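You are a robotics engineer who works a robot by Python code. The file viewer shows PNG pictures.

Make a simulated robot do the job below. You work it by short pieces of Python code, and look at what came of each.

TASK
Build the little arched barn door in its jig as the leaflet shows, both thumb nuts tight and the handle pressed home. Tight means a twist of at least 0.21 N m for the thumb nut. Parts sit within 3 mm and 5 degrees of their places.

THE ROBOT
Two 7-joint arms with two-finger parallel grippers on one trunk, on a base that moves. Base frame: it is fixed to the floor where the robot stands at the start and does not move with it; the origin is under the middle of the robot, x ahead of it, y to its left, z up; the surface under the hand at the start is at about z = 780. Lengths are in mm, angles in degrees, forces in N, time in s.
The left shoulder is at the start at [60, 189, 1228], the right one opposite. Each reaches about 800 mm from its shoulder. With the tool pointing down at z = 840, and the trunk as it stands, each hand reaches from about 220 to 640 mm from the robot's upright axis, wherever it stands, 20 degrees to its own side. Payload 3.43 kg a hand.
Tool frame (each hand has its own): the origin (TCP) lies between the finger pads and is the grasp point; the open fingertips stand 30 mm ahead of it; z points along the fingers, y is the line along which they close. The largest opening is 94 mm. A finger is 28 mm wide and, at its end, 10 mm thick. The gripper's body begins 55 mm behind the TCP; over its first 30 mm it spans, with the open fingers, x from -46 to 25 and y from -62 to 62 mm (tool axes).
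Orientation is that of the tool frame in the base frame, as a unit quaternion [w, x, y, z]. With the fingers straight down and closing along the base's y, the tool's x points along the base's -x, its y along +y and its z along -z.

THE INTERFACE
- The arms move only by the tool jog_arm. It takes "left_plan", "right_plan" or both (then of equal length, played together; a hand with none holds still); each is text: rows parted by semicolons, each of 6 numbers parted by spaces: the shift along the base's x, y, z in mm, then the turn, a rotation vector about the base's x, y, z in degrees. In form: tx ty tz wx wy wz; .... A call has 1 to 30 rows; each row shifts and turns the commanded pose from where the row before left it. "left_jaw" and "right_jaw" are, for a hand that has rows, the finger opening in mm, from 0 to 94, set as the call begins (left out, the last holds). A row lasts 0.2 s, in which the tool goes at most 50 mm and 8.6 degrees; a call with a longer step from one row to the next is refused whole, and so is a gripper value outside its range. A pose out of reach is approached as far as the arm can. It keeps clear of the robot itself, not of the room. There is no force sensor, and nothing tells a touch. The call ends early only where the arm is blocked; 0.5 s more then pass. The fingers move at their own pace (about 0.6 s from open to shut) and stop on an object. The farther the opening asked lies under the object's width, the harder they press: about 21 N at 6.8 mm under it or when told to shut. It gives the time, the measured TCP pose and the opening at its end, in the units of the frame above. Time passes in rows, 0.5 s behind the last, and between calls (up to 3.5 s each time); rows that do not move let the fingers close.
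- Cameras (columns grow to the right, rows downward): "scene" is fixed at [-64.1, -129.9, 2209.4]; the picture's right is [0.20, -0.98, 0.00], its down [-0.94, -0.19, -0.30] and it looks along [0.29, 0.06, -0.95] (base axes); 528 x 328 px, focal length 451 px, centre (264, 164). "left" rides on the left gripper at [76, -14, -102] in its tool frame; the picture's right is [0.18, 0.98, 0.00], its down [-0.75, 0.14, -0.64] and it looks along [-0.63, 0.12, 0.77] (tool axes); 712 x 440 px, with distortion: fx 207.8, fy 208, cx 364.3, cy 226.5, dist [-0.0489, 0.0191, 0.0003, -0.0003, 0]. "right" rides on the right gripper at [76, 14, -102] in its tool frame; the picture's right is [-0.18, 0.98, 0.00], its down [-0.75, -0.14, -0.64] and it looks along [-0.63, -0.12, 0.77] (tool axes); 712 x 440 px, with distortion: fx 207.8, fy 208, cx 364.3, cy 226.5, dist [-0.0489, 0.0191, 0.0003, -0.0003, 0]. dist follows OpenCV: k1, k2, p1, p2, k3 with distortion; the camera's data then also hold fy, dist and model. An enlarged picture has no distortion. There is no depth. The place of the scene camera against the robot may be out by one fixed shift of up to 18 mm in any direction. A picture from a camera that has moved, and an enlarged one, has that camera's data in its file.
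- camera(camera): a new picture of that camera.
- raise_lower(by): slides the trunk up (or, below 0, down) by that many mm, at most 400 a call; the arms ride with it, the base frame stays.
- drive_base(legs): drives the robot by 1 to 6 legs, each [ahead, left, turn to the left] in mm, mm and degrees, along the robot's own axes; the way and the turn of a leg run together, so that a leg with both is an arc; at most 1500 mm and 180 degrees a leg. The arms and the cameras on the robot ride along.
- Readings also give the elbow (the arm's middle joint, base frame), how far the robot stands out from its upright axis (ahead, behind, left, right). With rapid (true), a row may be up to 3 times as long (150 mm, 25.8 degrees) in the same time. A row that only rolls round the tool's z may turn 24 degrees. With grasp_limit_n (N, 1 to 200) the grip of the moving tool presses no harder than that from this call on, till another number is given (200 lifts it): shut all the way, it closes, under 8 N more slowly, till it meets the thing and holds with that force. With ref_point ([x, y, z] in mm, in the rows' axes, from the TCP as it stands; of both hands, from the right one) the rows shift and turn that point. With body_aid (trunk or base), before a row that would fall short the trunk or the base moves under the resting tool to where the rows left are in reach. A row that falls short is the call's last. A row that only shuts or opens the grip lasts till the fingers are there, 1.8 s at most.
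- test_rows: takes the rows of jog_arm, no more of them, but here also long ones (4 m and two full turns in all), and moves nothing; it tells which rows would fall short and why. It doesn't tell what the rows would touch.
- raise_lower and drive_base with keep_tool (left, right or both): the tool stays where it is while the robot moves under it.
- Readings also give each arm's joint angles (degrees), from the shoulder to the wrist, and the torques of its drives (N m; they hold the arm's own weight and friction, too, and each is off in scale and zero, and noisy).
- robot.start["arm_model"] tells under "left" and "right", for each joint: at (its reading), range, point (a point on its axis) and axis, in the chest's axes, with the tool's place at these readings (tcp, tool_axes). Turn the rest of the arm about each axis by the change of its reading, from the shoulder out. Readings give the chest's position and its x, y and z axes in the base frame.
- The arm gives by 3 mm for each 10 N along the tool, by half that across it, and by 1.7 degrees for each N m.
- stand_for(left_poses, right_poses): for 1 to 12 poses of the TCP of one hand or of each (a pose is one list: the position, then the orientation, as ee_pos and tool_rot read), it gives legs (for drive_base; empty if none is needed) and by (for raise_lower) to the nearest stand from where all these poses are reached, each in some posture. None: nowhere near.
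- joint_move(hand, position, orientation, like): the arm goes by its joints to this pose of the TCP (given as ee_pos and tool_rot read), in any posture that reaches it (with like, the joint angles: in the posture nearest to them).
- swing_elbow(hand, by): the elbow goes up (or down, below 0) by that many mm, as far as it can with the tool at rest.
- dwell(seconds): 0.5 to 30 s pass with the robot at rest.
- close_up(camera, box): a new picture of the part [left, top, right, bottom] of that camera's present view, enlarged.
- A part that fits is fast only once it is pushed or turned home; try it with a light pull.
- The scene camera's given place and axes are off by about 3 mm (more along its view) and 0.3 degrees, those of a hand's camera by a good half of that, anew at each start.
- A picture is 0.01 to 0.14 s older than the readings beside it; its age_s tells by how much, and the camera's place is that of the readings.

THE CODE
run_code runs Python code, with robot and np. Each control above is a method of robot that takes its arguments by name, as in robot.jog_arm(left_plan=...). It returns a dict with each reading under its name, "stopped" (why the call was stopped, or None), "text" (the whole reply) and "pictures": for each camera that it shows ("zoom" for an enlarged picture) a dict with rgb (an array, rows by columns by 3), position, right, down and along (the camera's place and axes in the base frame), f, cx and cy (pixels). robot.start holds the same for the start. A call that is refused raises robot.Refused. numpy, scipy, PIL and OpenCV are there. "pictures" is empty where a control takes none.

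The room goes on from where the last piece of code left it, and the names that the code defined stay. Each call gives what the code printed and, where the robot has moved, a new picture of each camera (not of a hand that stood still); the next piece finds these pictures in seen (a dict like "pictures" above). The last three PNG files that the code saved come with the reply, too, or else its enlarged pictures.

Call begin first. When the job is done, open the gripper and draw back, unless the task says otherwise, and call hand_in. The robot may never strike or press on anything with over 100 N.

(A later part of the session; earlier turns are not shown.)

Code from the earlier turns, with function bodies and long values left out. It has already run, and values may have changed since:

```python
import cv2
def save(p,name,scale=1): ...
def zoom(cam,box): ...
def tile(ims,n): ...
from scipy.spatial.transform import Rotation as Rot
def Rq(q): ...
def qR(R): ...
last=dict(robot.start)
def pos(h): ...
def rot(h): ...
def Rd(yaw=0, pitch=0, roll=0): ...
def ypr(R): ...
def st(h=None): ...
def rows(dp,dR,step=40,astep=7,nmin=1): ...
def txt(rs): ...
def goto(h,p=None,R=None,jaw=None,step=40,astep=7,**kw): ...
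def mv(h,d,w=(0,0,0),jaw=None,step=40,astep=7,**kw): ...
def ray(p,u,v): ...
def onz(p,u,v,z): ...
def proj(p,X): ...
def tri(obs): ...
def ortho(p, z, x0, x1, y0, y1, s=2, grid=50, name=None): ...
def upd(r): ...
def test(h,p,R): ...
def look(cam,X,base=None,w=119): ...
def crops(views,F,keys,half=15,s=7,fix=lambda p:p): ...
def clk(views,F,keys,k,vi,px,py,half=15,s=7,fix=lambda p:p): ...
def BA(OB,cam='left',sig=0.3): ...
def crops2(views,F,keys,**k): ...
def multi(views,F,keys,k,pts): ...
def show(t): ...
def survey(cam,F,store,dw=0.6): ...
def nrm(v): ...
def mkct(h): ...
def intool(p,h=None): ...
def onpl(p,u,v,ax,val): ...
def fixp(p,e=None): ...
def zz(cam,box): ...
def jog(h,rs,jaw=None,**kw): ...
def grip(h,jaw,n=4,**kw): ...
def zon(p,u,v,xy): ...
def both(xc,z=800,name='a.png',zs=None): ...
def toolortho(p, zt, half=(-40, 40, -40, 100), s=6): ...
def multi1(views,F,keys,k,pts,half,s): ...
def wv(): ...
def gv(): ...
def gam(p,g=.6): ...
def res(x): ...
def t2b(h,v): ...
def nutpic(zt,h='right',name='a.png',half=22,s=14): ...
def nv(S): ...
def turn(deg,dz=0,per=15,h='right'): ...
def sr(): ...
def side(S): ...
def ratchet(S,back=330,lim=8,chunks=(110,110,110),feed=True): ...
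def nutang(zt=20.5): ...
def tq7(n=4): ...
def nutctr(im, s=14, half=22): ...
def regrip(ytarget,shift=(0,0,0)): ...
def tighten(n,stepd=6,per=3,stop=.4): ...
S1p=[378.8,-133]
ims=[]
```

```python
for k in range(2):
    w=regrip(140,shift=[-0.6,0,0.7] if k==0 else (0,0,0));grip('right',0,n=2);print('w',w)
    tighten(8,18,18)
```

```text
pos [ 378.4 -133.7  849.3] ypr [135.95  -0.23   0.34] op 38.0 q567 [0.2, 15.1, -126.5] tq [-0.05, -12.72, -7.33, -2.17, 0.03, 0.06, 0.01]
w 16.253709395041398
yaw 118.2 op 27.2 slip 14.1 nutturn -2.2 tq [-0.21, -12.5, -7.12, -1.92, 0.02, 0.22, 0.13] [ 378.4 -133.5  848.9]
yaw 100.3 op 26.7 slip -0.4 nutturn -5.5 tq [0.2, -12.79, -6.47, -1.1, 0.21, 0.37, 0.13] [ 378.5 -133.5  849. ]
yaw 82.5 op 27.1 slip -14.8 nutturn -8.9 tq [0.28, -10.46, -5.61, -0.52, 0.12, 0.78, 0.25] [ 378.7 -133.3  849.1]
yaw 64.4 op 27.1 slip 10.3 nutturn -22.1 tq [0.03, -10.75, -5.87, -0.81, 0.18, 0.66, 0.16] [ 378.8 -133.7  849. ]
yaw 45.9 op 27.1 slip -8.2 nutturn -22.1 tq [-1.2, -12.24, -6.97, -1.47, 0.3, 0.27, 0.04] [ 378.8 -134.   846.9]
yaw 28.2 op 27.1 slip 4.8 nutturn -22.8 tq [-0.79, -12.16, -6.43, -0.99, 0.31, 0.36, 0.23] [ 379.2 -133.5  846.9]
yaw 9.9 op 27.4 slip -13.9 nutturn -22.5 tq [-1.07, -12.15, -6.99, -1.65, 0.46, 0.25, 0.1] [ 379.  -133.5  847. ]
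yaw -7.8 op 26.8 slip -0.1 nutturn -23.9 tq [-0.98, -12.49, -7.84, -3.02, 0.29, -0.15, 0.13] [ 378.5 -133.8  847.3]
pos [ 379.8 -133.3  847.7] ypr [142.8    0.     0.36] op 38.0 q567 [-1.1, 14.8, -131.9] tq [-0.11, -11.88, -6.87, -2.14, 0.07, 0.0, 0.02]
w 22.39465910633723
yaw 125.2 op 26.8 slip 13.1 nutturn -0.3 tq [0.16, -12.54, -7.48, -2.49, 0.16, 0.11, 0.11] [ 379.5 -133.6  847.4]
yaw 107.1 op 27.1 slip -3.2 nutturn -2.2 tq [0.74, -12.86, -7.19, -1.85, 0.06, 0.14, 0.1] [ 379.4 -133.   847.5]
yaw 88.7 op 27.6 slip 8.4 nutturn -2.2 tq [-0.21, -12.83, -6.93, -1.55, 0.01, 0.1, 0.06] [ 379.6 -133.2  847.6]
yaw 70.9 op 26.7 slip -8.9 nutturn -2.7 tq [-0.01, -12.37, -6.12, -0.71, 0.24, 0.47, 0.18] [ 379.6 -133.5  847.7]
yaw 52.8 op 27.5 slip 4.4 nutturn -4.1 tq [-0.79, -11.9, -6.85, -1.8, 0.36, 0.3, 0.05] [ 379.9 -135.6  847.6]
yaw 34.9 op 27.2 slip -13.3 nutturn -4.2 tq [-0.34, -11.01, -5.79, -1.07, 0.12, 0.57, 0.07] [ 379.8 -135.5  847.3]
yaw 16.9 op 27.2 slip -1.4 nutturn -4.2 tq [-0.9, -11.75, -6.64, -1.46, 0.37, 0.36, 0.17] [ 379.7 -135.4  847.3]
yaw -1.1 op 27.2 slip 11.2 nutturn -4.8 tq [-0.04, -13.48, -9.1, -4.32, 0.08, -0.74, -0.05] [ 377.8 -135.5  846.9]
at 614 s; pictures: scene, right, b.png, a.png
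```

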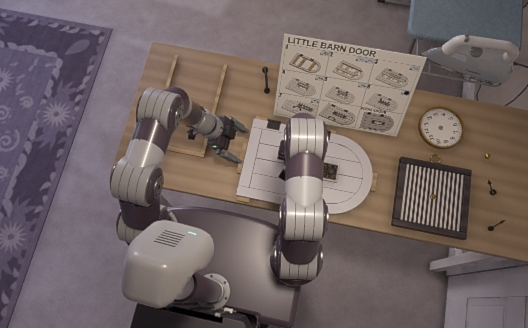

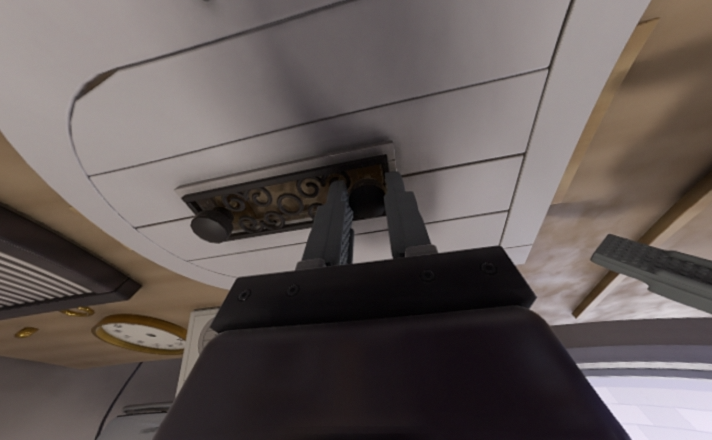

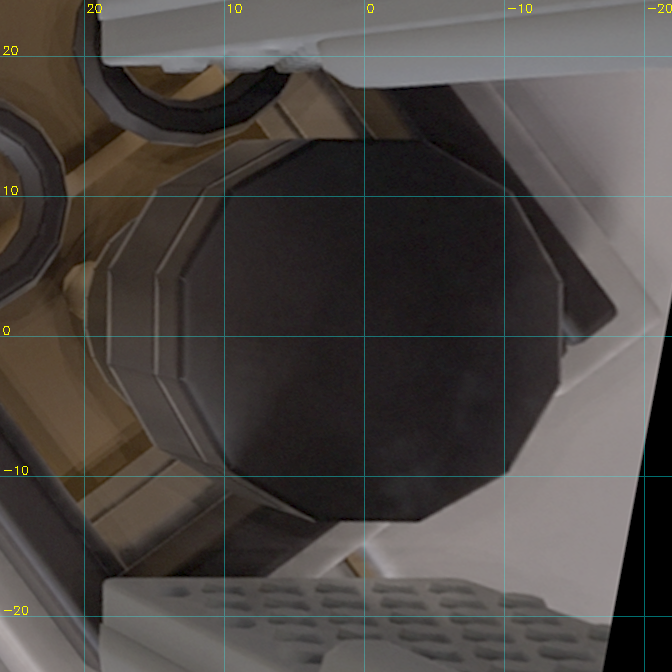

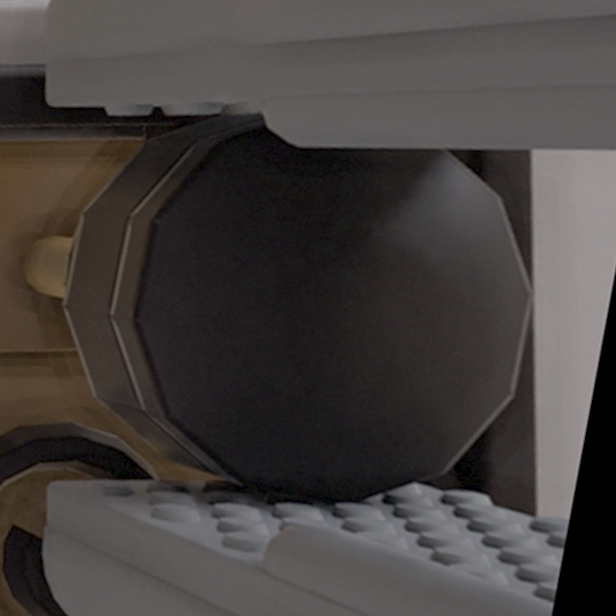

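```python
def nutxy():
    # centre of the nut's top in the tool frame, with flats aligned and fingers open
    p=zz('right',[310,150,429,224]);s=14
    q=intool(p);M=np.array([[0,1,0],[1,0,0],[0,0,-1.]])
    for a in('position','right','down','along'): q[a]=M@q[a]
    im=ortho(q,-20.5,-22,22,-22,22,s,0);g=cv2.GaussianBlur(np.sqrt(im.astype(np.float32).mean(2)),(0,0),1.5)
    col=g[:,int(20.5*s):int(24.5*s)].mean(1);d=np.abs(np.gradient(col));Y=22-np.arange(len(col))/s
    y1=Y[np.argmax(d*((Y>11.5)&(Y<15.8)))];y0=Y[np.argmax(d*((Y<-11.5)&(Y>-15.8)))]
    row=g[int(20*s):int(24*s)].mean(0);d=np.abs(np.gradient(row));X=22-np.arange(len(row))/s
    x0=X[np.argmax(d*((X<-11)&(X>-17)))]
    W=y1-y0;k=27.05/W;c=intool(p)['position']
    return np.array([c[0]+(x0+W/2-c[0])*k,c[1]+((y0+y1)/2-c[1])*k,c[2]+(20.5-c[2])*k])
def stroke(y0,deg,per):
    w=regrip(y0);c=nutxy();print('ctr',c)
    if np.abs(c[:2]).max()<3 and 16<c[2]<24: mv('right',t2b('right',[c[0]*.8,(c[1]-.2)*.8,(c[2]-19.5)*.7]))
    grip('right',0,n=2);w=nutang()[1];out=[]
    for i in range(3):
        turn(-deg,per=per);t=last['right_joint torques'][6];w2=nutang()[1];out.append((round(float((w2-w+25)%30-25),1),t));w=w2
    print(out,'w',w)
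for k in range(4): stroke(140,46,23)
```

```text
pos [ 379.2 -133.9  847.8] ypr [137.55  -0.01   0.62] op 38.3 q567 [-1.1, 15.1, -126.5] tq [-0.21, -13.06, -7.15, -1.9, -0.01, -0.06, 0.02]
ctr [ 0.51  0.4  19.76]
[(-1.3, 0.16), (-3.4, 0.05), (-2.6, 0.16)] w 10.112532950914542
pos [ 379.7 -133.5  846.2] ypr [131.48  -0.01   0.26] op 38.5 q567 [-0.3, 14.8, -121.3] tq [-0.12, -12.05, -7.42, -2.47, 0.02, 0.06, -0.02]
ctr [ 0.46  0.6  18.8 ]
[(-1.2, 0.05), (0.1, -0.03), (-3.8, 0.07)] w 6.462199535537615
pos [ 379.5 -133.4  847.8] ypr [127.02  -0.     0.51] op 38.3 q567 [-0.8, 15.2, -116.5] tq [-0.13, -12.36, -7.2, -2.59, 0.03, 0.04, -0.04]
ctr [-0.88  0.67 18.8 ]
[(-0.8, 0.04), (-0.8, 0.14), (-1.7, 0.05)] w 6.360669133564073
pos [ 378.6 -133.8  846.7] ypr [127.54   0.1    0.21] op 38.6 q567 [-0.9, 14.4, -116.7] tq [-0.24, -12.25, -7.37, -2.4, 0.07, -0.04, -0.03]
ctr [ 1.25 -0.88 19.43]
[(-0.8, 0.14), (0.3, 0.06), (-3.1, 0.11)] w 3.950049910836629
at 640 s; pictures: scene, right, b.png
```

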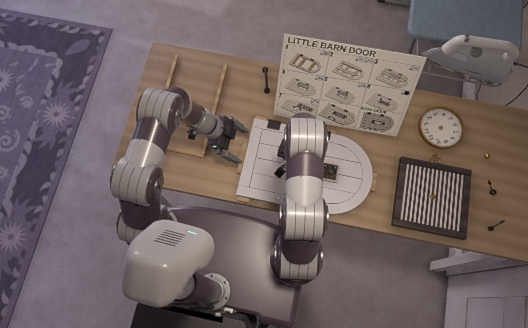

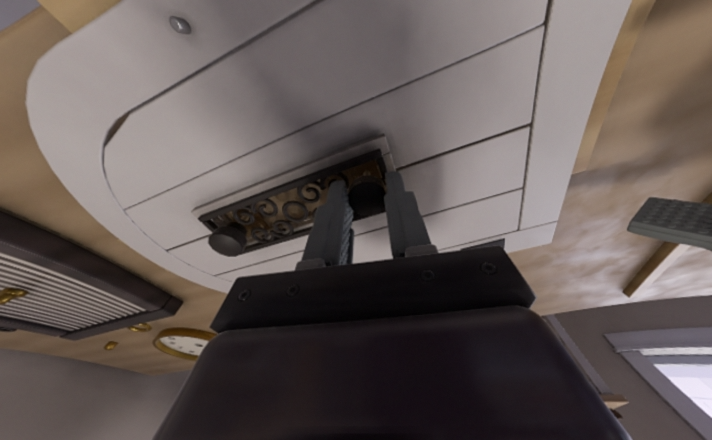

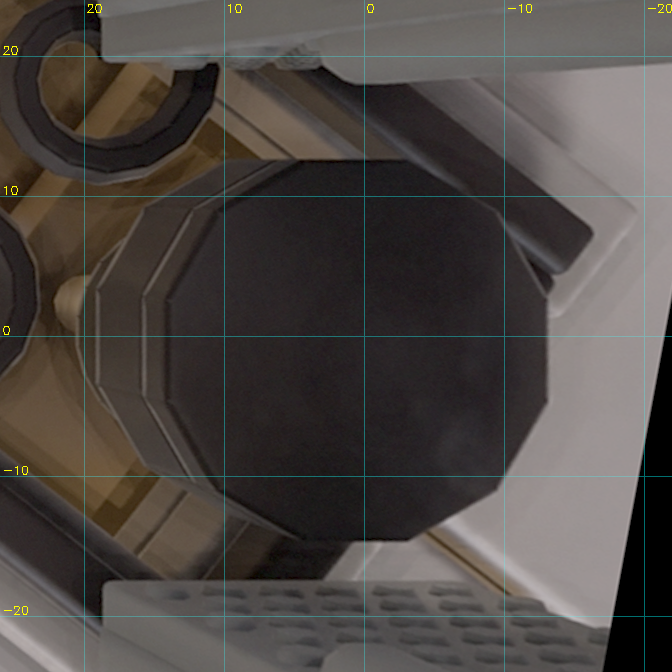

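```python
grip('right',40,n=2);wS1=nutang()[1];print('S1 angle',wS1)
mv('right',[0,0,40],step=12)
goto('right',[379.6,-261.6,887],Rd(130),step=25,astep=8)
mv('right',[0,0,-20],step=8);sr()
mv('right',np.array([379.6,-261.6,847.5])-pos('right'),step=5);sr();print('S2 angle',nutang()[1])
for k in range(3): stroke(130,46,23)
grip('right',40,n=2);print('S2 angle',nutang()[1])
```

```text
S1 angle 3.9575464985400437
pos [ 379.9 -260.8  867.3] ypr [129.95  -0.16   0.2 ] op 40.2 q567 [-0.1, 17.5, -142.3] tq [0.15, -12.05, -7.6, -2.74, 0.03, 0.04, -0.05]
pos [ 378.4 -261.2  847.9] ypr [129.95  -0.16   0.2 ] op 40.2 q567 [-0.2, 14.9, -142.4] tq [-0.44, -13.27, -7.12, -2.0, -0.03, -0.08, 0.01]
S2 angle 10.451575392340175
pos [ 378.  -261.4  847.6] ypr [130.35  -0.21   0.1 ] op 38.0 q567 [0.4, 14.8, -143.6] tq [0.08, -12.21, -7.51, -2.5, 0.04, 0.07, -0.03]
ctr [ 0.37  0.68 19.76]
[(-15.1, 0.06), (-1.5, 0.16), (-2.6, 0.03)] w 20.890260921299877
pos [ 379.3 -261.9  848.3] ypr [140.85   0.18   0.18] op 38.2 q567 [-0.5, 14.4, -153.1] tq [-0.56, -12.33, -7.45, -2.55, -0.04, 0.04, -0.02]
ctr [ 0.    0.88 19.12]
[(-1.2, 0.2), (-1.2, 0.15), (-1.3, 0.12)] w 16.45261228276615
pos [ 377.5 -262.7  847.6] ypr [136.46   0.02  -0.26] op 38.1 q567 [0.7, 14.3, -150.2] tq [-0.78, -13.18, -7.21, -2.11, 0.09, -0.04, 0.03]
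ctr [ 0.19  0.11 19.43]
[(-0.7, 0.16), (-0.6, 0.15), (-0.3, 0.21)] w 14.485191731225619
S2 angle 14.0498214413788
at 668 s; pictures: scene, right, b.png
```

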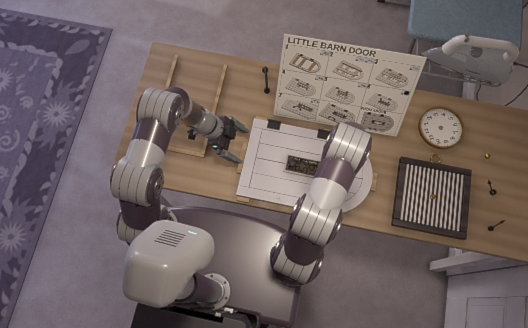

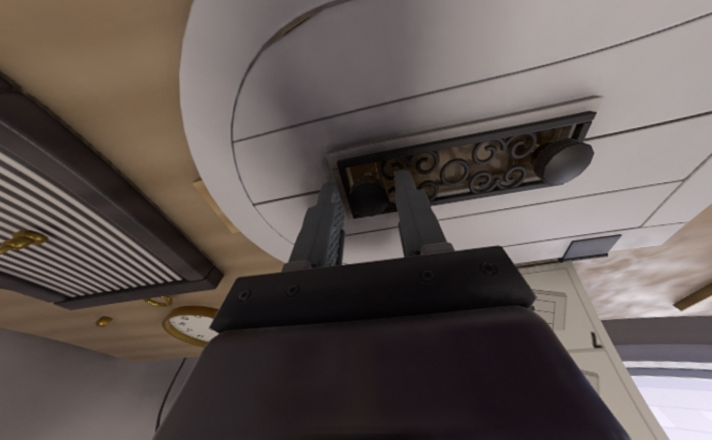

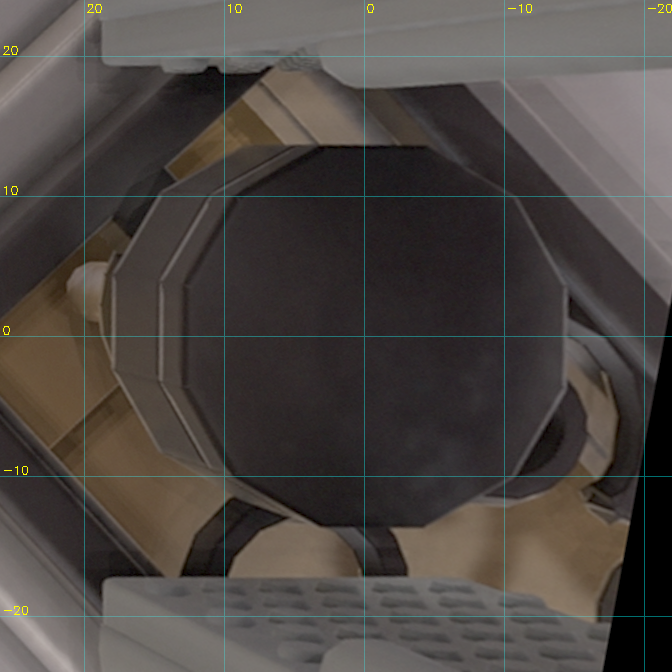

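```python
mv('right',[0,0,40],step=12)
goto('right',[379.4,-133.6,887],Rd(140),step=25,astep=8)
mv('right',[0,0,-20],step=8);sr()
mv('right',np.array([379.4,-133.6,847.5])-pos('right'),step=5);sr();print('S1 angle',nutang()[1])
for k in range(3): stroke(140,46,23)
grip('right',40,n=2);print('S1 angle',nutang()[1])
```

```text
pos [ 381.8 -134.7  867.6] ypr [140.23  -0.39   0.26] op 40.1 q567 [0.5, 17.2, -131.0] tq [0.04, -12.94, -7.12, -2.36, 0.09, -0.07, -0.06]
pos [ 378.7 -133.   845.8] ypr [140.23  -0.39   0.26] op 40.1 q567 [0.7, 14.3, -131.0] tq [-0.07, -13.19, -7.19, -2.13, 0.03, -0.06, -0.05]
S1 angle 6.836504486555441
pos [ 378.3 -133.   846. ] ypr [126.25  -0.26   0.  ] op 37.8 q567 [1.0, 13.8, -117.5] tq [-0.2, -12.8, -7.25, -2.02, -0.03, 0.06, 0.0]
ctr [ 2.06 -0.18 18.17]
[(-1.8, 0.12), (-0.6, 0.16), (-1.8, 0.16)] w 2.372099741455987
pos [ 380.  -134.1  847.3] ypr [152.46  -0.53  -0.22] op 38.4 q567 [1.6, 14.5, -144.5] tq [-0.45, -12.02, -6.96, -2.03, 0.09, -0.05, 0.02]
ctr [-0.11  0.38 18.8 ]
[(0.5, 0.16), (-1.0, 0.11), (-0.2, 0.21)] w 2.210525461781927
pos [ 378.8 -134.6  847.9] ypr [151.51  -0.42  -0.25] op 37.6 q567 [1.4, 14.4, -143.5] tq [-0.25, -12.11, -7.31, -2.43, -0.08, 0.06, -0.06]
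ctr [-0.98 -0.24 19.76]
[(0.2, 0.13), (-1.0, 0.13), (0.1, 0.13)] w 0.6440225328170683
S1 angle 0.21370602047807452
at 694 s; pictures: scene, right, b.png
```

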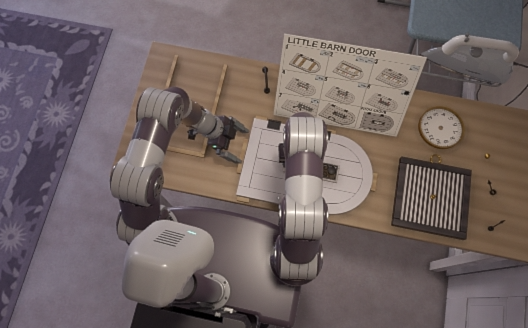

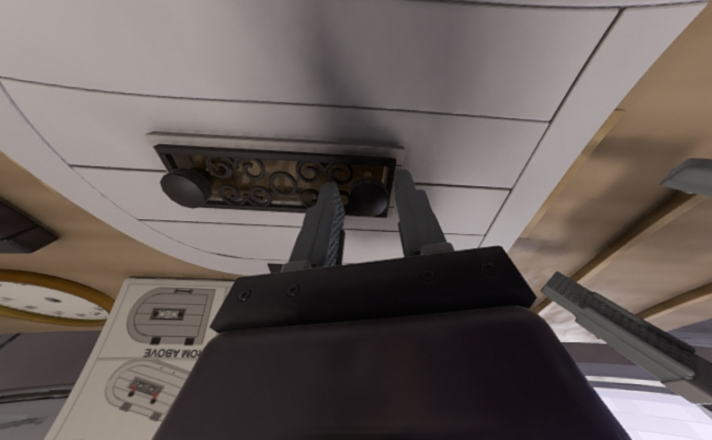

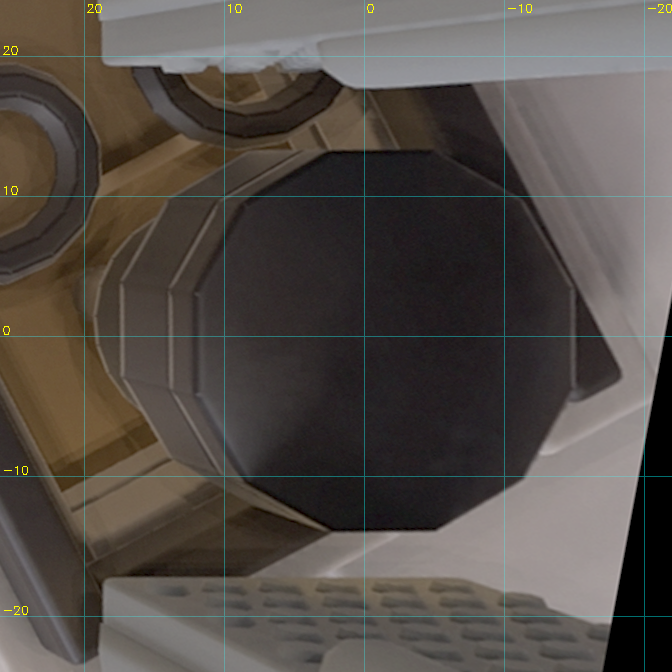

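```python
mv('right',[0,0,60],step=15,jaw=94)
goto('right',[340,-430,940],Rd(0),step=35)
goto('left',[400,130,920],Rd(-90,0),step=25)
r=upd(robot.raise_lower(by=80));st()
r=upd(robot.joint_move(hand='left',position=[400,150,1000],orientation=qR(Rd(0)),like=[-5,30,25,105,0,20,5]))
r=upd(robot.drive_base(legs=[[88,0,0]]));print(last['robot x, y, heading']);st()
```

```text
left pos [399.1 131.  998.4] ypr [-89.92   0.     0.  ] open 93.8 q [-9.6, 26.0, 17.6, 113.0, -0.3, 23.3, -80.0] tq [0.03, -10.63, -7.23, -1.74, 0.0, 0.03, -0.08]
right pos [ 339.7 -429.  1019.5] ypr [0.   0.23 0.11] open 94.1 q [40.5, 19.9, 28.2, 99.5, 0.0, 32.6, -40.7] tq [-0.02, -13.25, -8.24, -3.44, 0.01, 0.09, -0.04]
[86.1, 4.1, -0.1]
left pos [ 489.8  149.3 1000.7] ypr [0.   0.11 0.34] open 93.8 q [-6.4, 24.9, 18.8, 112.6, -0.6, 23.7, 6.9] tq [0.07, -10.84, -7.23, -1.61, 0.06, -0.13, -0.03]
right pos [ 429.5 -430.5 1019.9] ypr [0.   0.11 0.11] open 94.1 q [40.5, 19.8, 28.1, 99.6, 0.0, 32.7, -40.8] tq [0.03, -13.13, -7.67, -3.53, 0.08, -0.05, -0.06]
at 705 s; pictures: scene, right, left
```

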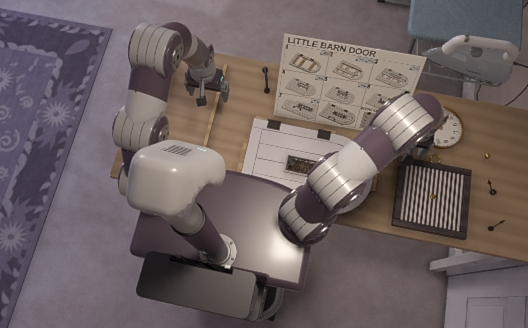

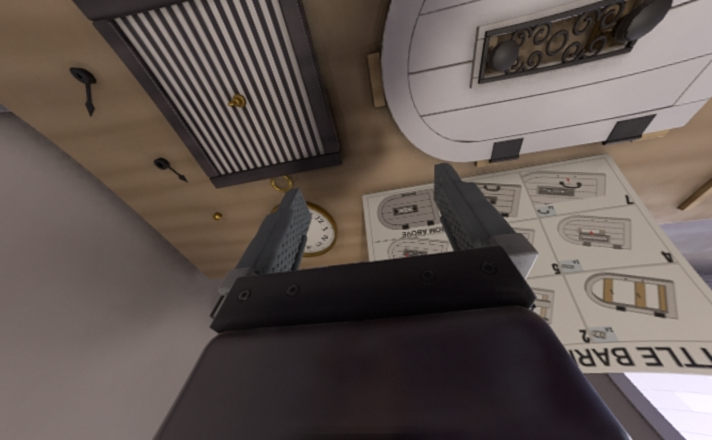

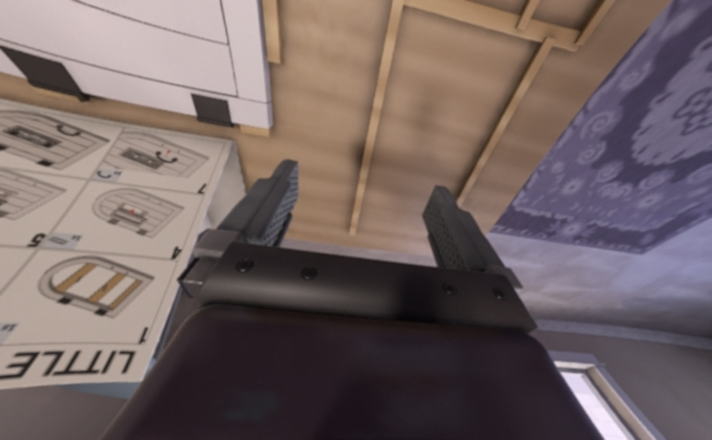

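```python
FH={'f1':[622,1,788],'f2':[699,24,788],'top':[660,13,810]}
v8=[]
for P,yaw in (([600,90,910],-90),([670,85,900],-90),([670,130,880],-90),([620,75,900],-30)):
    goto('left',P,Rd(yaw),step=30);st('left');survey('left',FH,v8)
save(gam(crops(v8,FH,list(FH),half=24,s=6,fix=fixp),.6),'a.png')
save(v8[2]['base'],'b.png',2)
save(v8[3]['base'],'c.png',2)
```

```text
left pos [602.2  89.3 908.9] ypr [-89.92   0.    -0.16] open 93.8 q [-12.0, 54.4, 13.6, 79.9, 0.1, 32.1, -77.9] tq [0.21, -15.21, -8.43, -2.44, 0.02, -0.11, -0.09]
left pos [668.8  86.  900. ] ypr [-90.32   0.16  -0.32] open 93.8 q [-11.0, 69.5, 5.3, 59.2, 0.0, 46.2, -79.2] tq [-0.37, -17.04, -9.36, -3.42, 0.02, -0.09, -0.01]
left pos [670.1 130.2 879.4] ypr [-90.33  -0.32   0.33] open 93.8 q [-6.1, 70.0, 7.0, 60.2, 0.5, 42.3, -84.4] tq [-0.55, -16.92, -9.03, -3.02, -0.07, -0.1, -0.03]
left pos [620.3  73.6 899.7] ypr [-29.77   0.     0.  ] open 93.8 q [-13.5, 58.8, 12.7, 72.7, -0.1, 35.7, -16.1] tq [0.19, -14.95, -9.15, -3.09, 0.13, 0.01, -0.07]
at 714 s; pictures: scene, left, a.png, b.png, c.png
```

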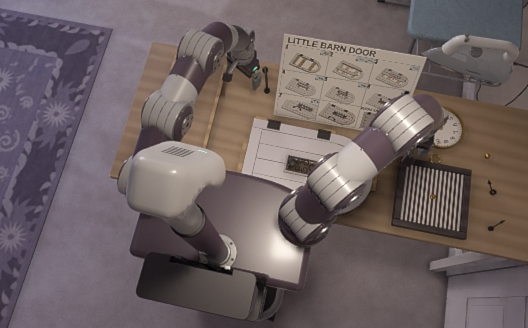

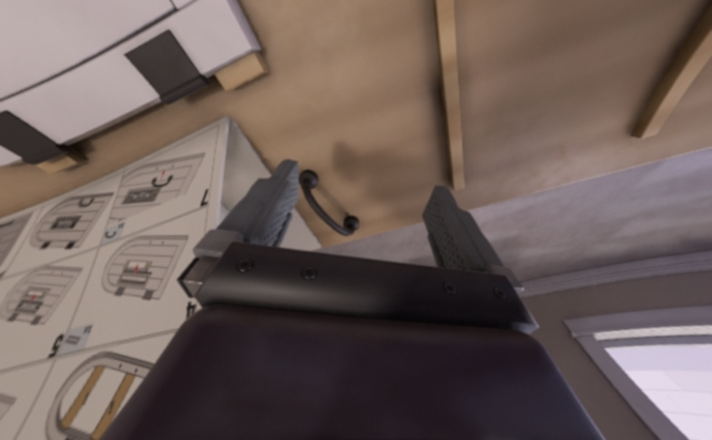

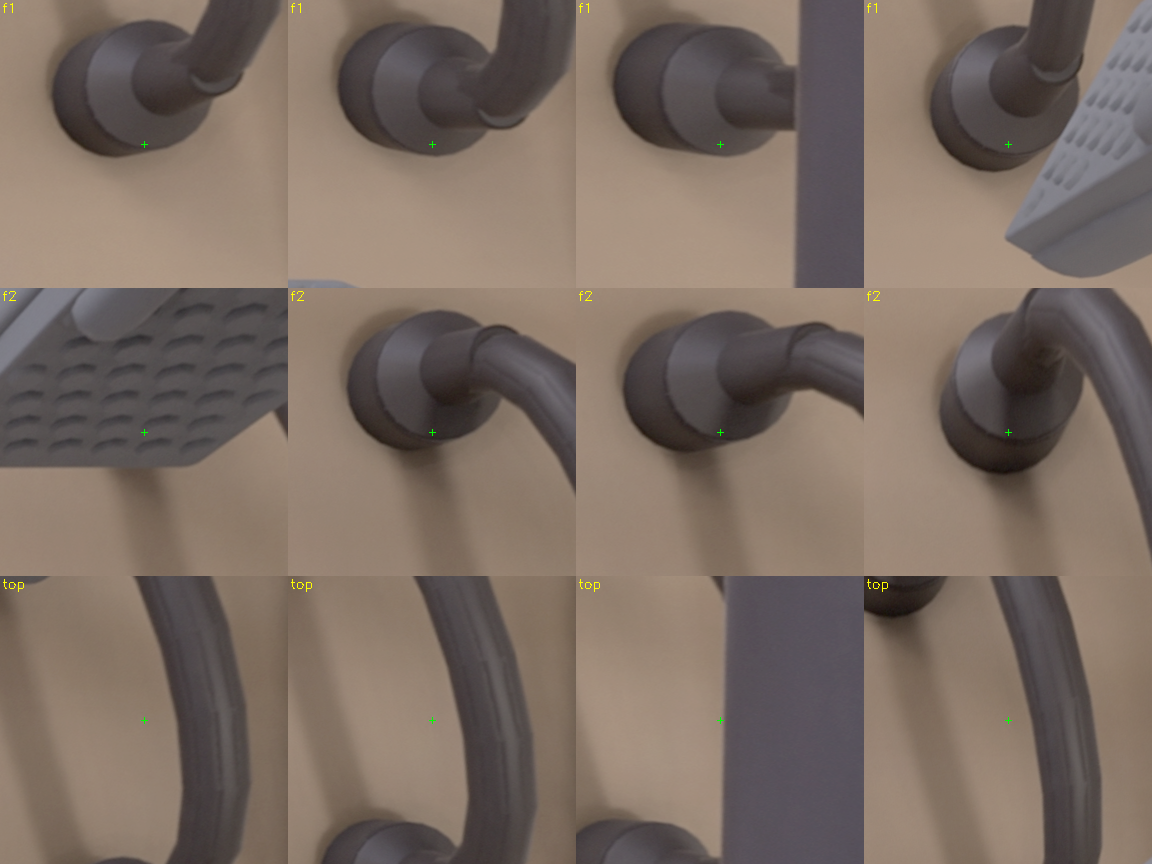

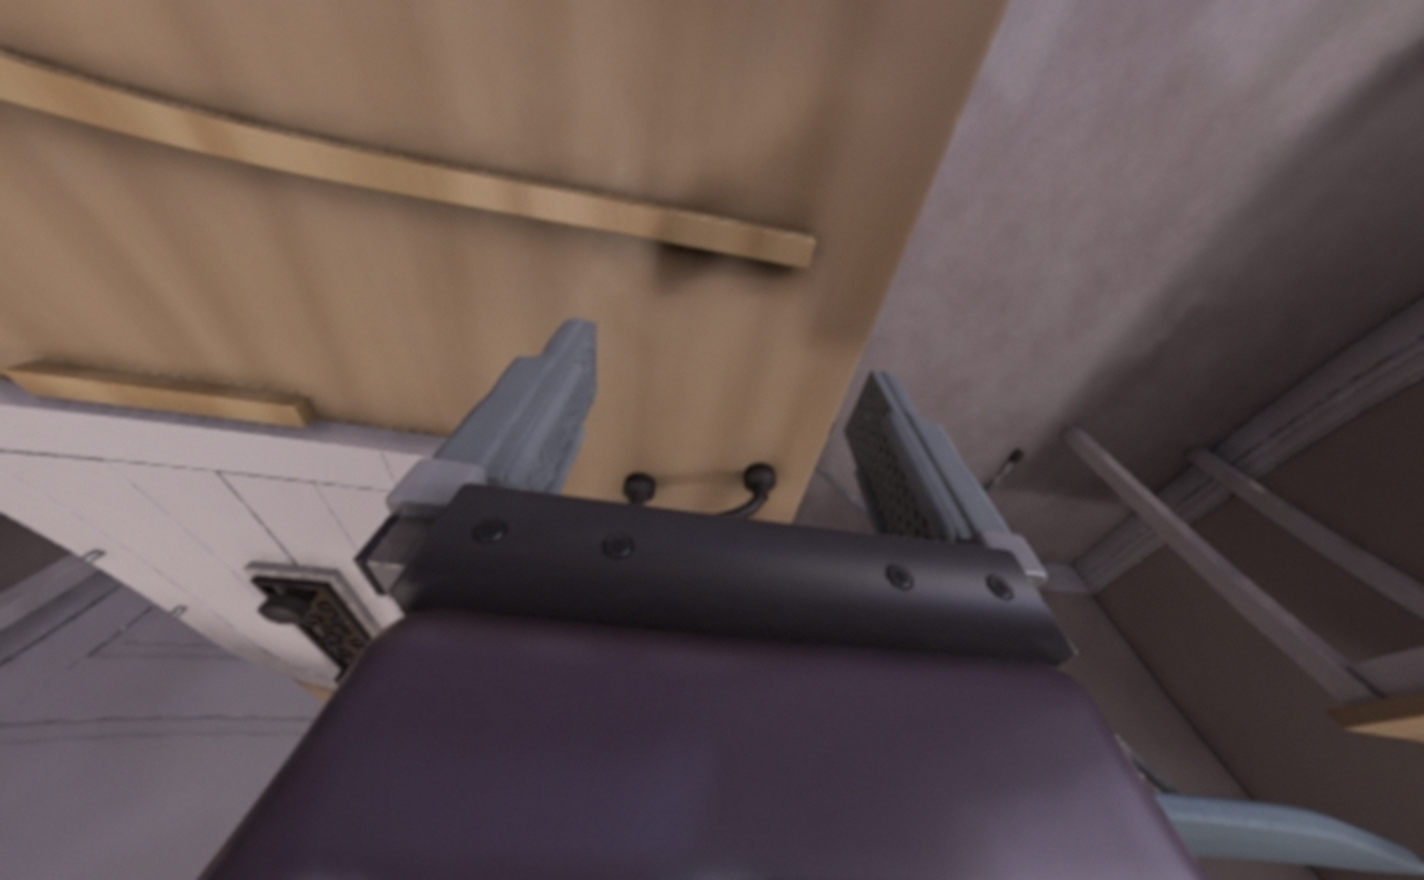

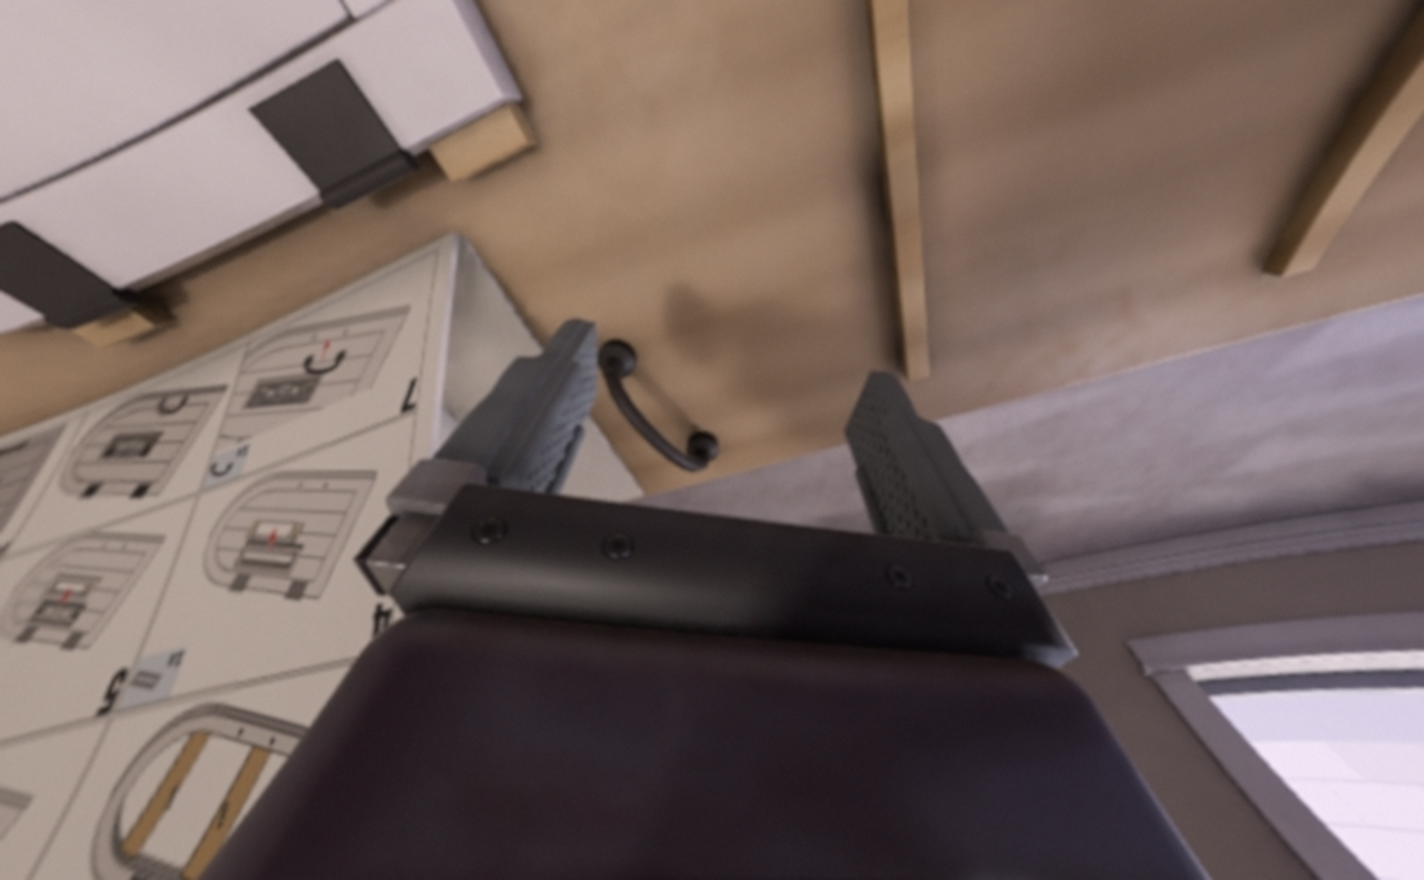

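```python
H={}
for n,k,pts in [('f1','f1',[(150,86),(434,91),(724,91),(1014,91)]),('f2','f2',[(440,376),(728,376),(1020,376)])]:
    H[n],r_=tri(multi1(v8,FH,list(FH),k,pts,24,6));print(n,H[n],r_)
u=nrm((H['f2']-H['f1'])*[1,1,0]);n_=np.array([-u[1],u[0],0]);hc=(H['f1']+H['f2'])/2;print(hc,np.degrees(np.arctan2(u[1],u[0])),np.linalg.norm(H['f2']-H['f1']))
for vi,pts in ((0,[(213,720),(217,780),(200,640)]),(1,[(498,720),(503,790),(480,640)]),(3,[(1063,720),(1072,790),(1046,640)])):
    for px,py in pts:
        p,a,b=clk(v8,FH,list(FH),'top',vi,px,py,half=24,s=6,fix=fixp);p=fixp(p);d=ray(p,a,b)
        X=p['position']+d*((hc-p['position'])@n_)/(d@n_);print(vi,round((X-hc)@u,1),round(X[2],1))
b3=fixp(v8[3]['base'])
print('table edge of stand',onz(b3,231,117.5,780),onz(b3,322,247,780))
goto('left',[560,110,1000],Rd(-20),step=30);upd(robot.dwell(seconds=.5))
LB=robot.camera(camera='left')['pictures']['left'];LB.update(cam='left',tp=pos('left').copy(),tR=rot('left'));save(LB,'a.png',2)
SB=zoom('scene',[255,25,415,125]);save(SB,'b.png',2)
```

```text
f1 [631.02   0.23 787.98] [0.63, 0.4, 0.2, 0.3]
f2 [708.62  21.97 787.29] [0.21, 0.07, 0.26]
[669.82  11.1  787.63] 15.651748281866627 80.58841482800204
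0 -13.0 817.4
0 -22.3 815.2
0 -0.4 819.1
1 -10.4 817.6
1 -22.1 814.7
1 2.8 818.4
3 -14.4 816.9
3 -24.7 814.3
3 -2.0 818.2
table edge of stand [546.45 -40.71 780.  ] [738.84 -38.07 780.  ]
at 716 s; pictures: scene, left, a.png, b.png
```

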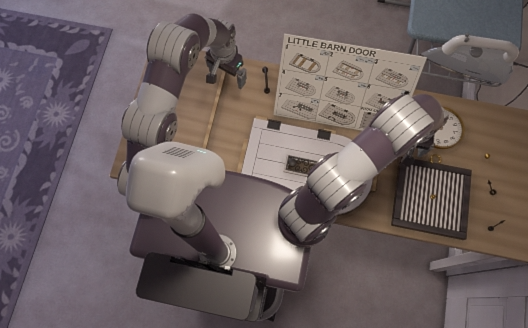

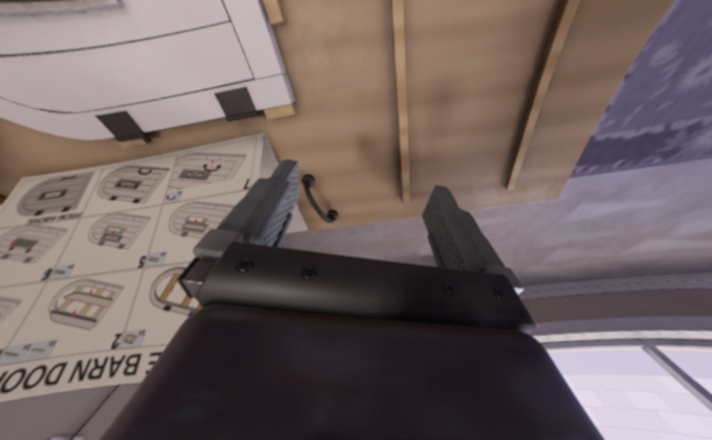

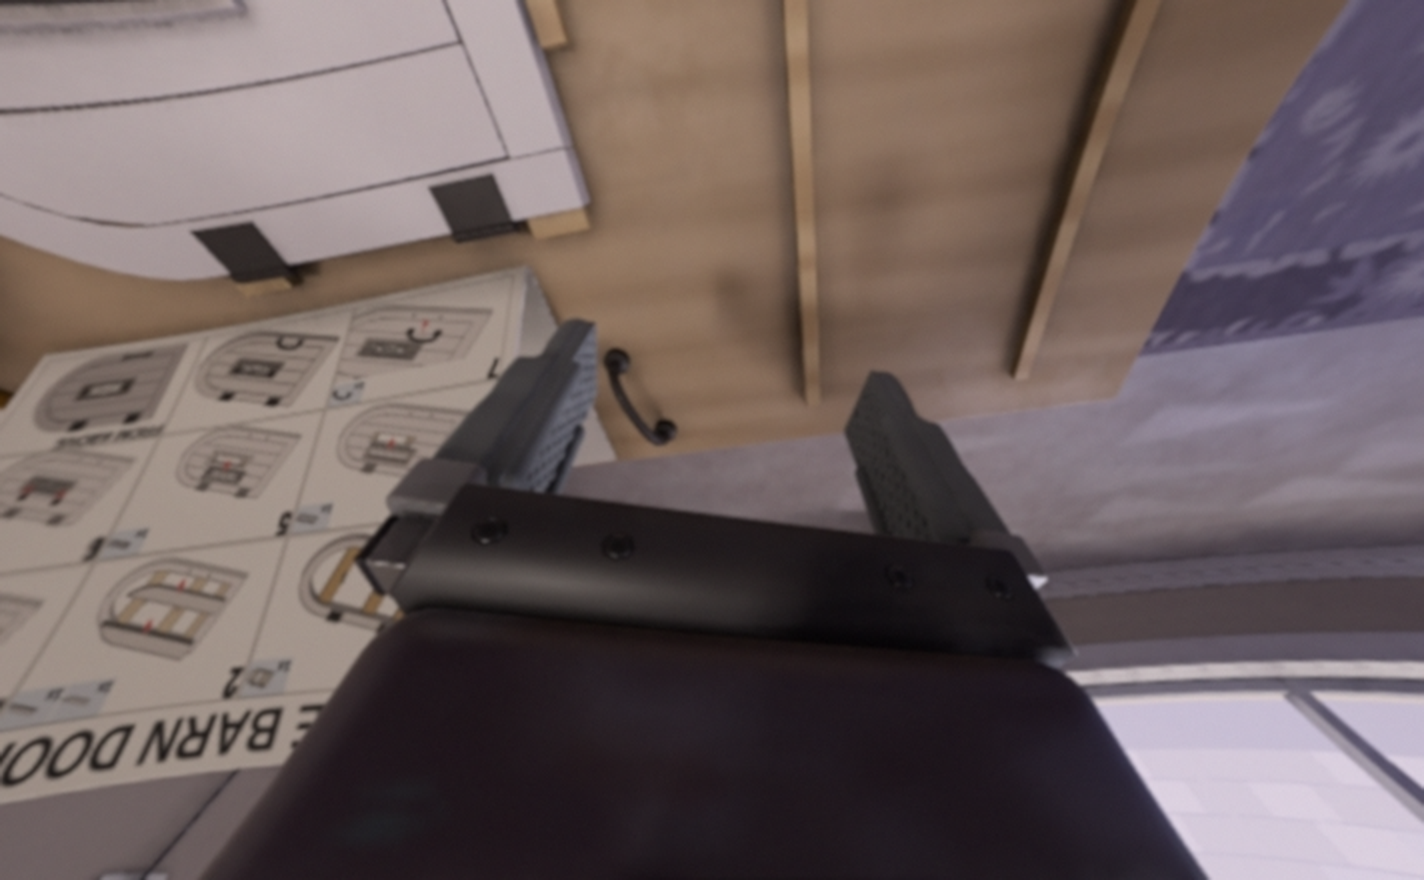

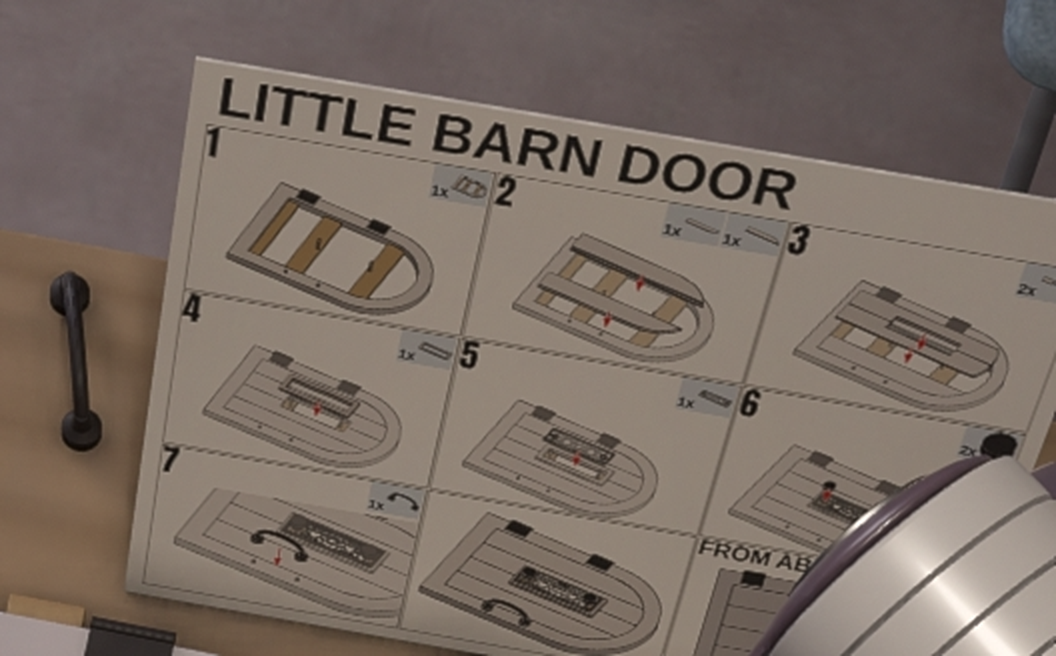

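```python
print(onpl(SB,197/2,57/2,1,-38.5))
thH=15.65
def Rh(t,yaw=thH):
    uu=np.array([np.cos(np.radians(yaw)),np.sin(np.radians(yaw)),0]);return Rot.from_rotvec(-t*uu,degrees=True)*Rd(yaw)
RT=Rh(25);zt_=RT.apply([0,0,1]);print(zt_)
apex=np.array([hc[0],hc[1],818.5]);PG=apex-21*zt_;print(PG)
print(test('left',PG,RT))
goto('left',[620,90,930],RT,jaw=34,step=25)
goto('left',PG-60*zt_,RT,step=15);upd(robot.dwell(seconds=.5));st('left')
zb=(apex-pos('left'))@zt_
p=zz('left',[250,30,500,260]);save(gam(toolortho(p,zb,(-40,40,-60,80),s=8)),'a.png')
```

```text
[ 677.7   -38.5  1078.59]
[ 0.11 -0.41 -0.91]
[667.42  19.65 837.53]
every row is in reach
left pos [659.9  45.8 892.9] ypr [ 15.56  -0.06 -25.19] open 34.3 q [-6.7, 62.3, 15.3, 66.7, 45.0, 33.8, -15.2] tq [0.04, -16.52, -9.38, -2.97, 0.36, 0.08, -0.16]
at 720 s; pictures: scene, left, a.png
```

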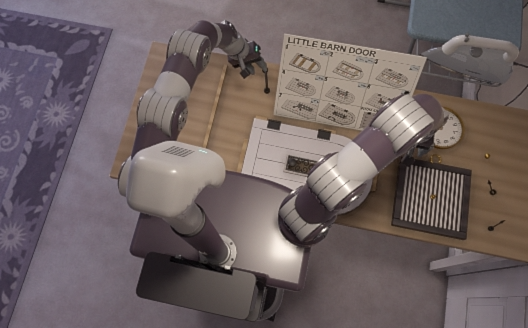

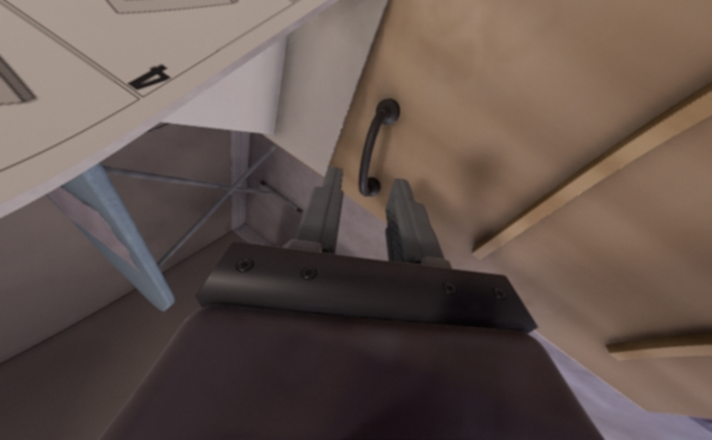

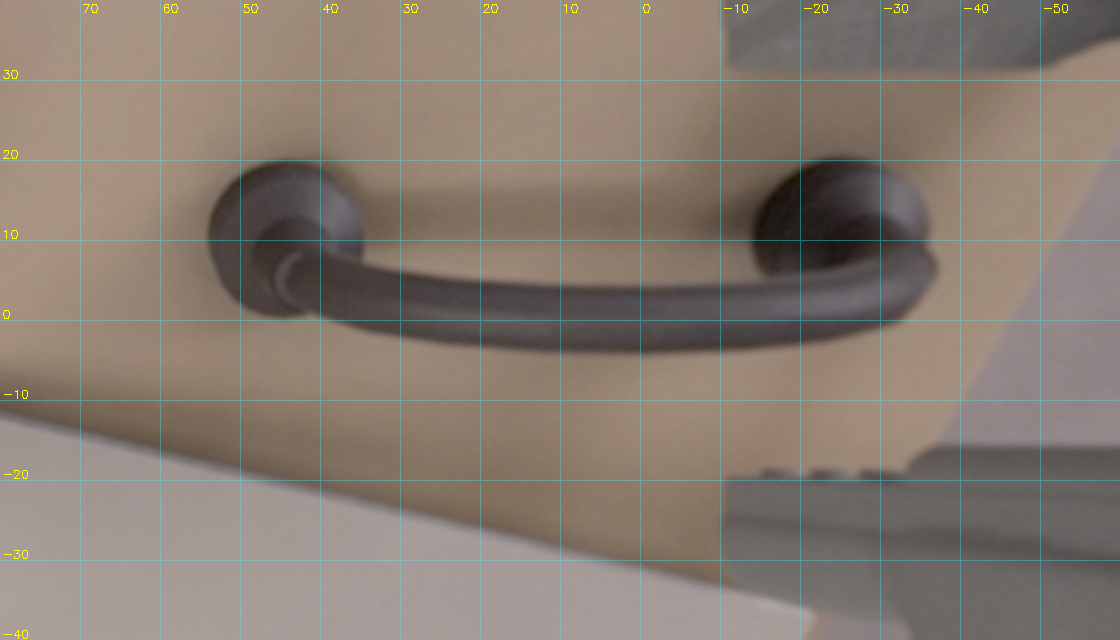

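```python
mv('left',35*zt_,step=10);st('left')
mv('left',PG-pos('left'),step=6);upd(robot.dwell(seconds=.5));st('left')
p=zz('left',[280,50,480,260]);a=gam(toolortho(p,21,(-30,30,-60,70),s=8))
grip('left',0);st('left')
p=zz('left',[280,50,480,260]);b=gam(toolortho(p,21,(-30,30,-60,70),s=8));save(np.vstack([a,b]),'a.png')
```

```text
left pos [663.8  31.5 859.9] ypr [ 15.53   0.05 -25.18] open 34.3 q [-8.3, 68.9, 14.5, 61.3, 45.5, 33.1, -14.3] tq [0.26, -16.76, -8.72, -2.86, 0.37, -0.01, -0.06]
left pos [667.1  18.7 837.4] ypr [ 15.56  -0.06 -25.19] open 34.3 q [-9.6, 73.9, 13.0, 56.9, 45.0, 33.0, -12.4] tq [-0.16, -16.7, -9.01, -3.17, 0.32, 0.08, -0.03]
left pos [667.   18.6 837.5] ypr [ 15.53   0.05 -25.18] open 8.6 q [-9.6, 74.0, 12.9, 56.9, 44.8, 33.1, -12.2] tq [-0.34, -16.26, -9.05, -2.95, 0.24, 0.05, -0.06]
at 724 s; pictures: scene, left, a.png
```

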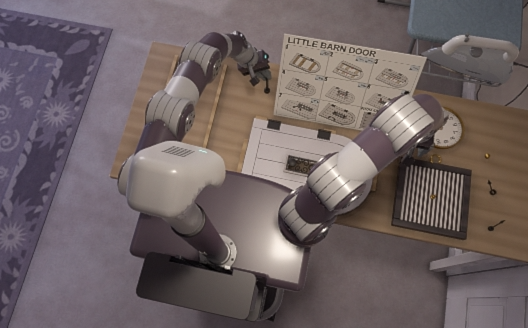

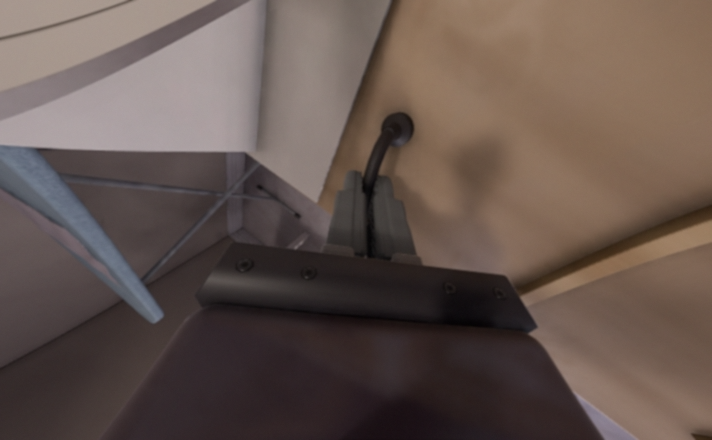

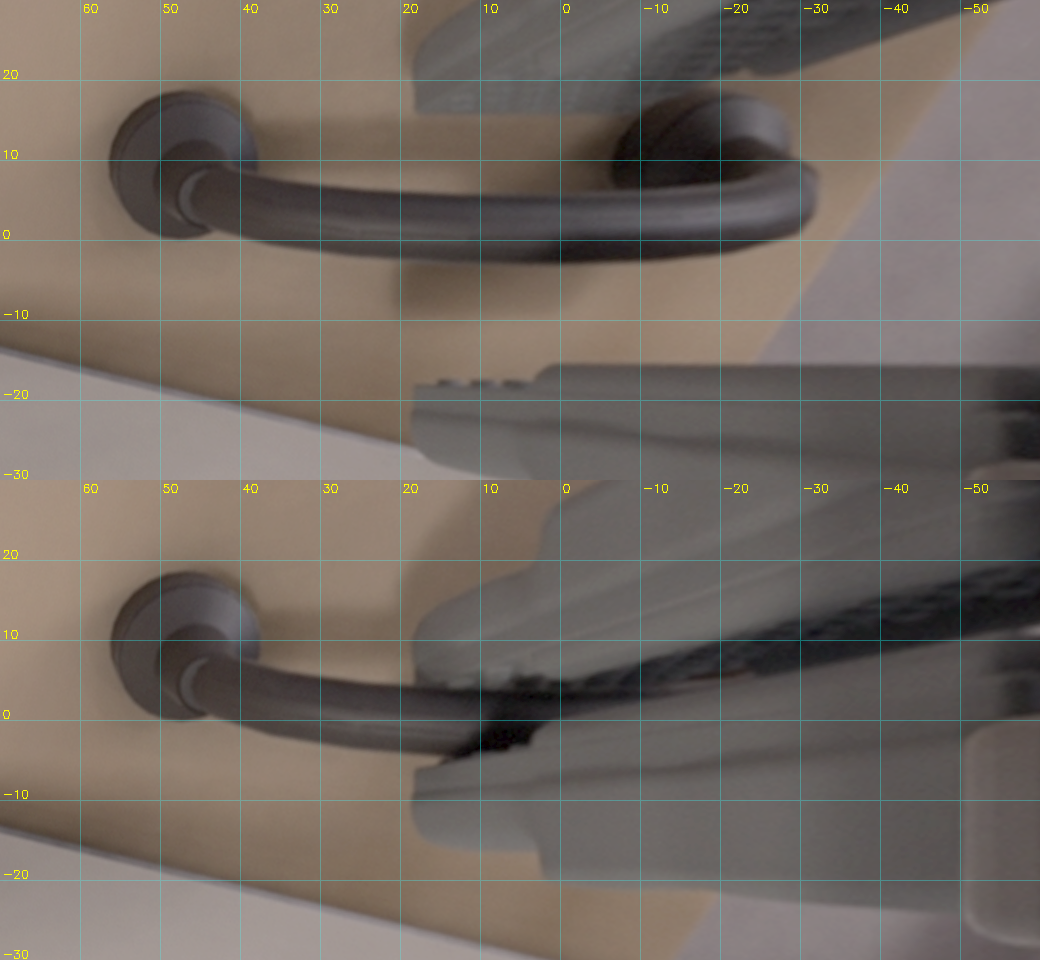

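```python
z0=pos('left')[2]
mv('left',[0,3,12],step=4);mv('left',[-30,65,0],step=15);mv('left',[-130,10,0],step=20);upd(robot.dwell(seconds=.5));st('left')
p=zz('left',[280,50,480,260]);b=gam(toolortho(p,21,(-30,30,-60,70),s=8));save(b,'a.png')
p=look('scene',pos('left')+[0,-10,-20],w=88);save(gam(p),'b.png',2)
```

```text
left pos [507.1  98.2 850.2] ypr [ 15.53   0.05 -25.18] open 8.6 q [-1.0, 38.2, 50.8, 82.2, 87.5, 24.0, -68.9] tq [-0.03, -11.71, -7.29, -1.5, 0.1, 0.51, 0.0]
at 729 s; pictures: scene, left, a.png, b.png
```

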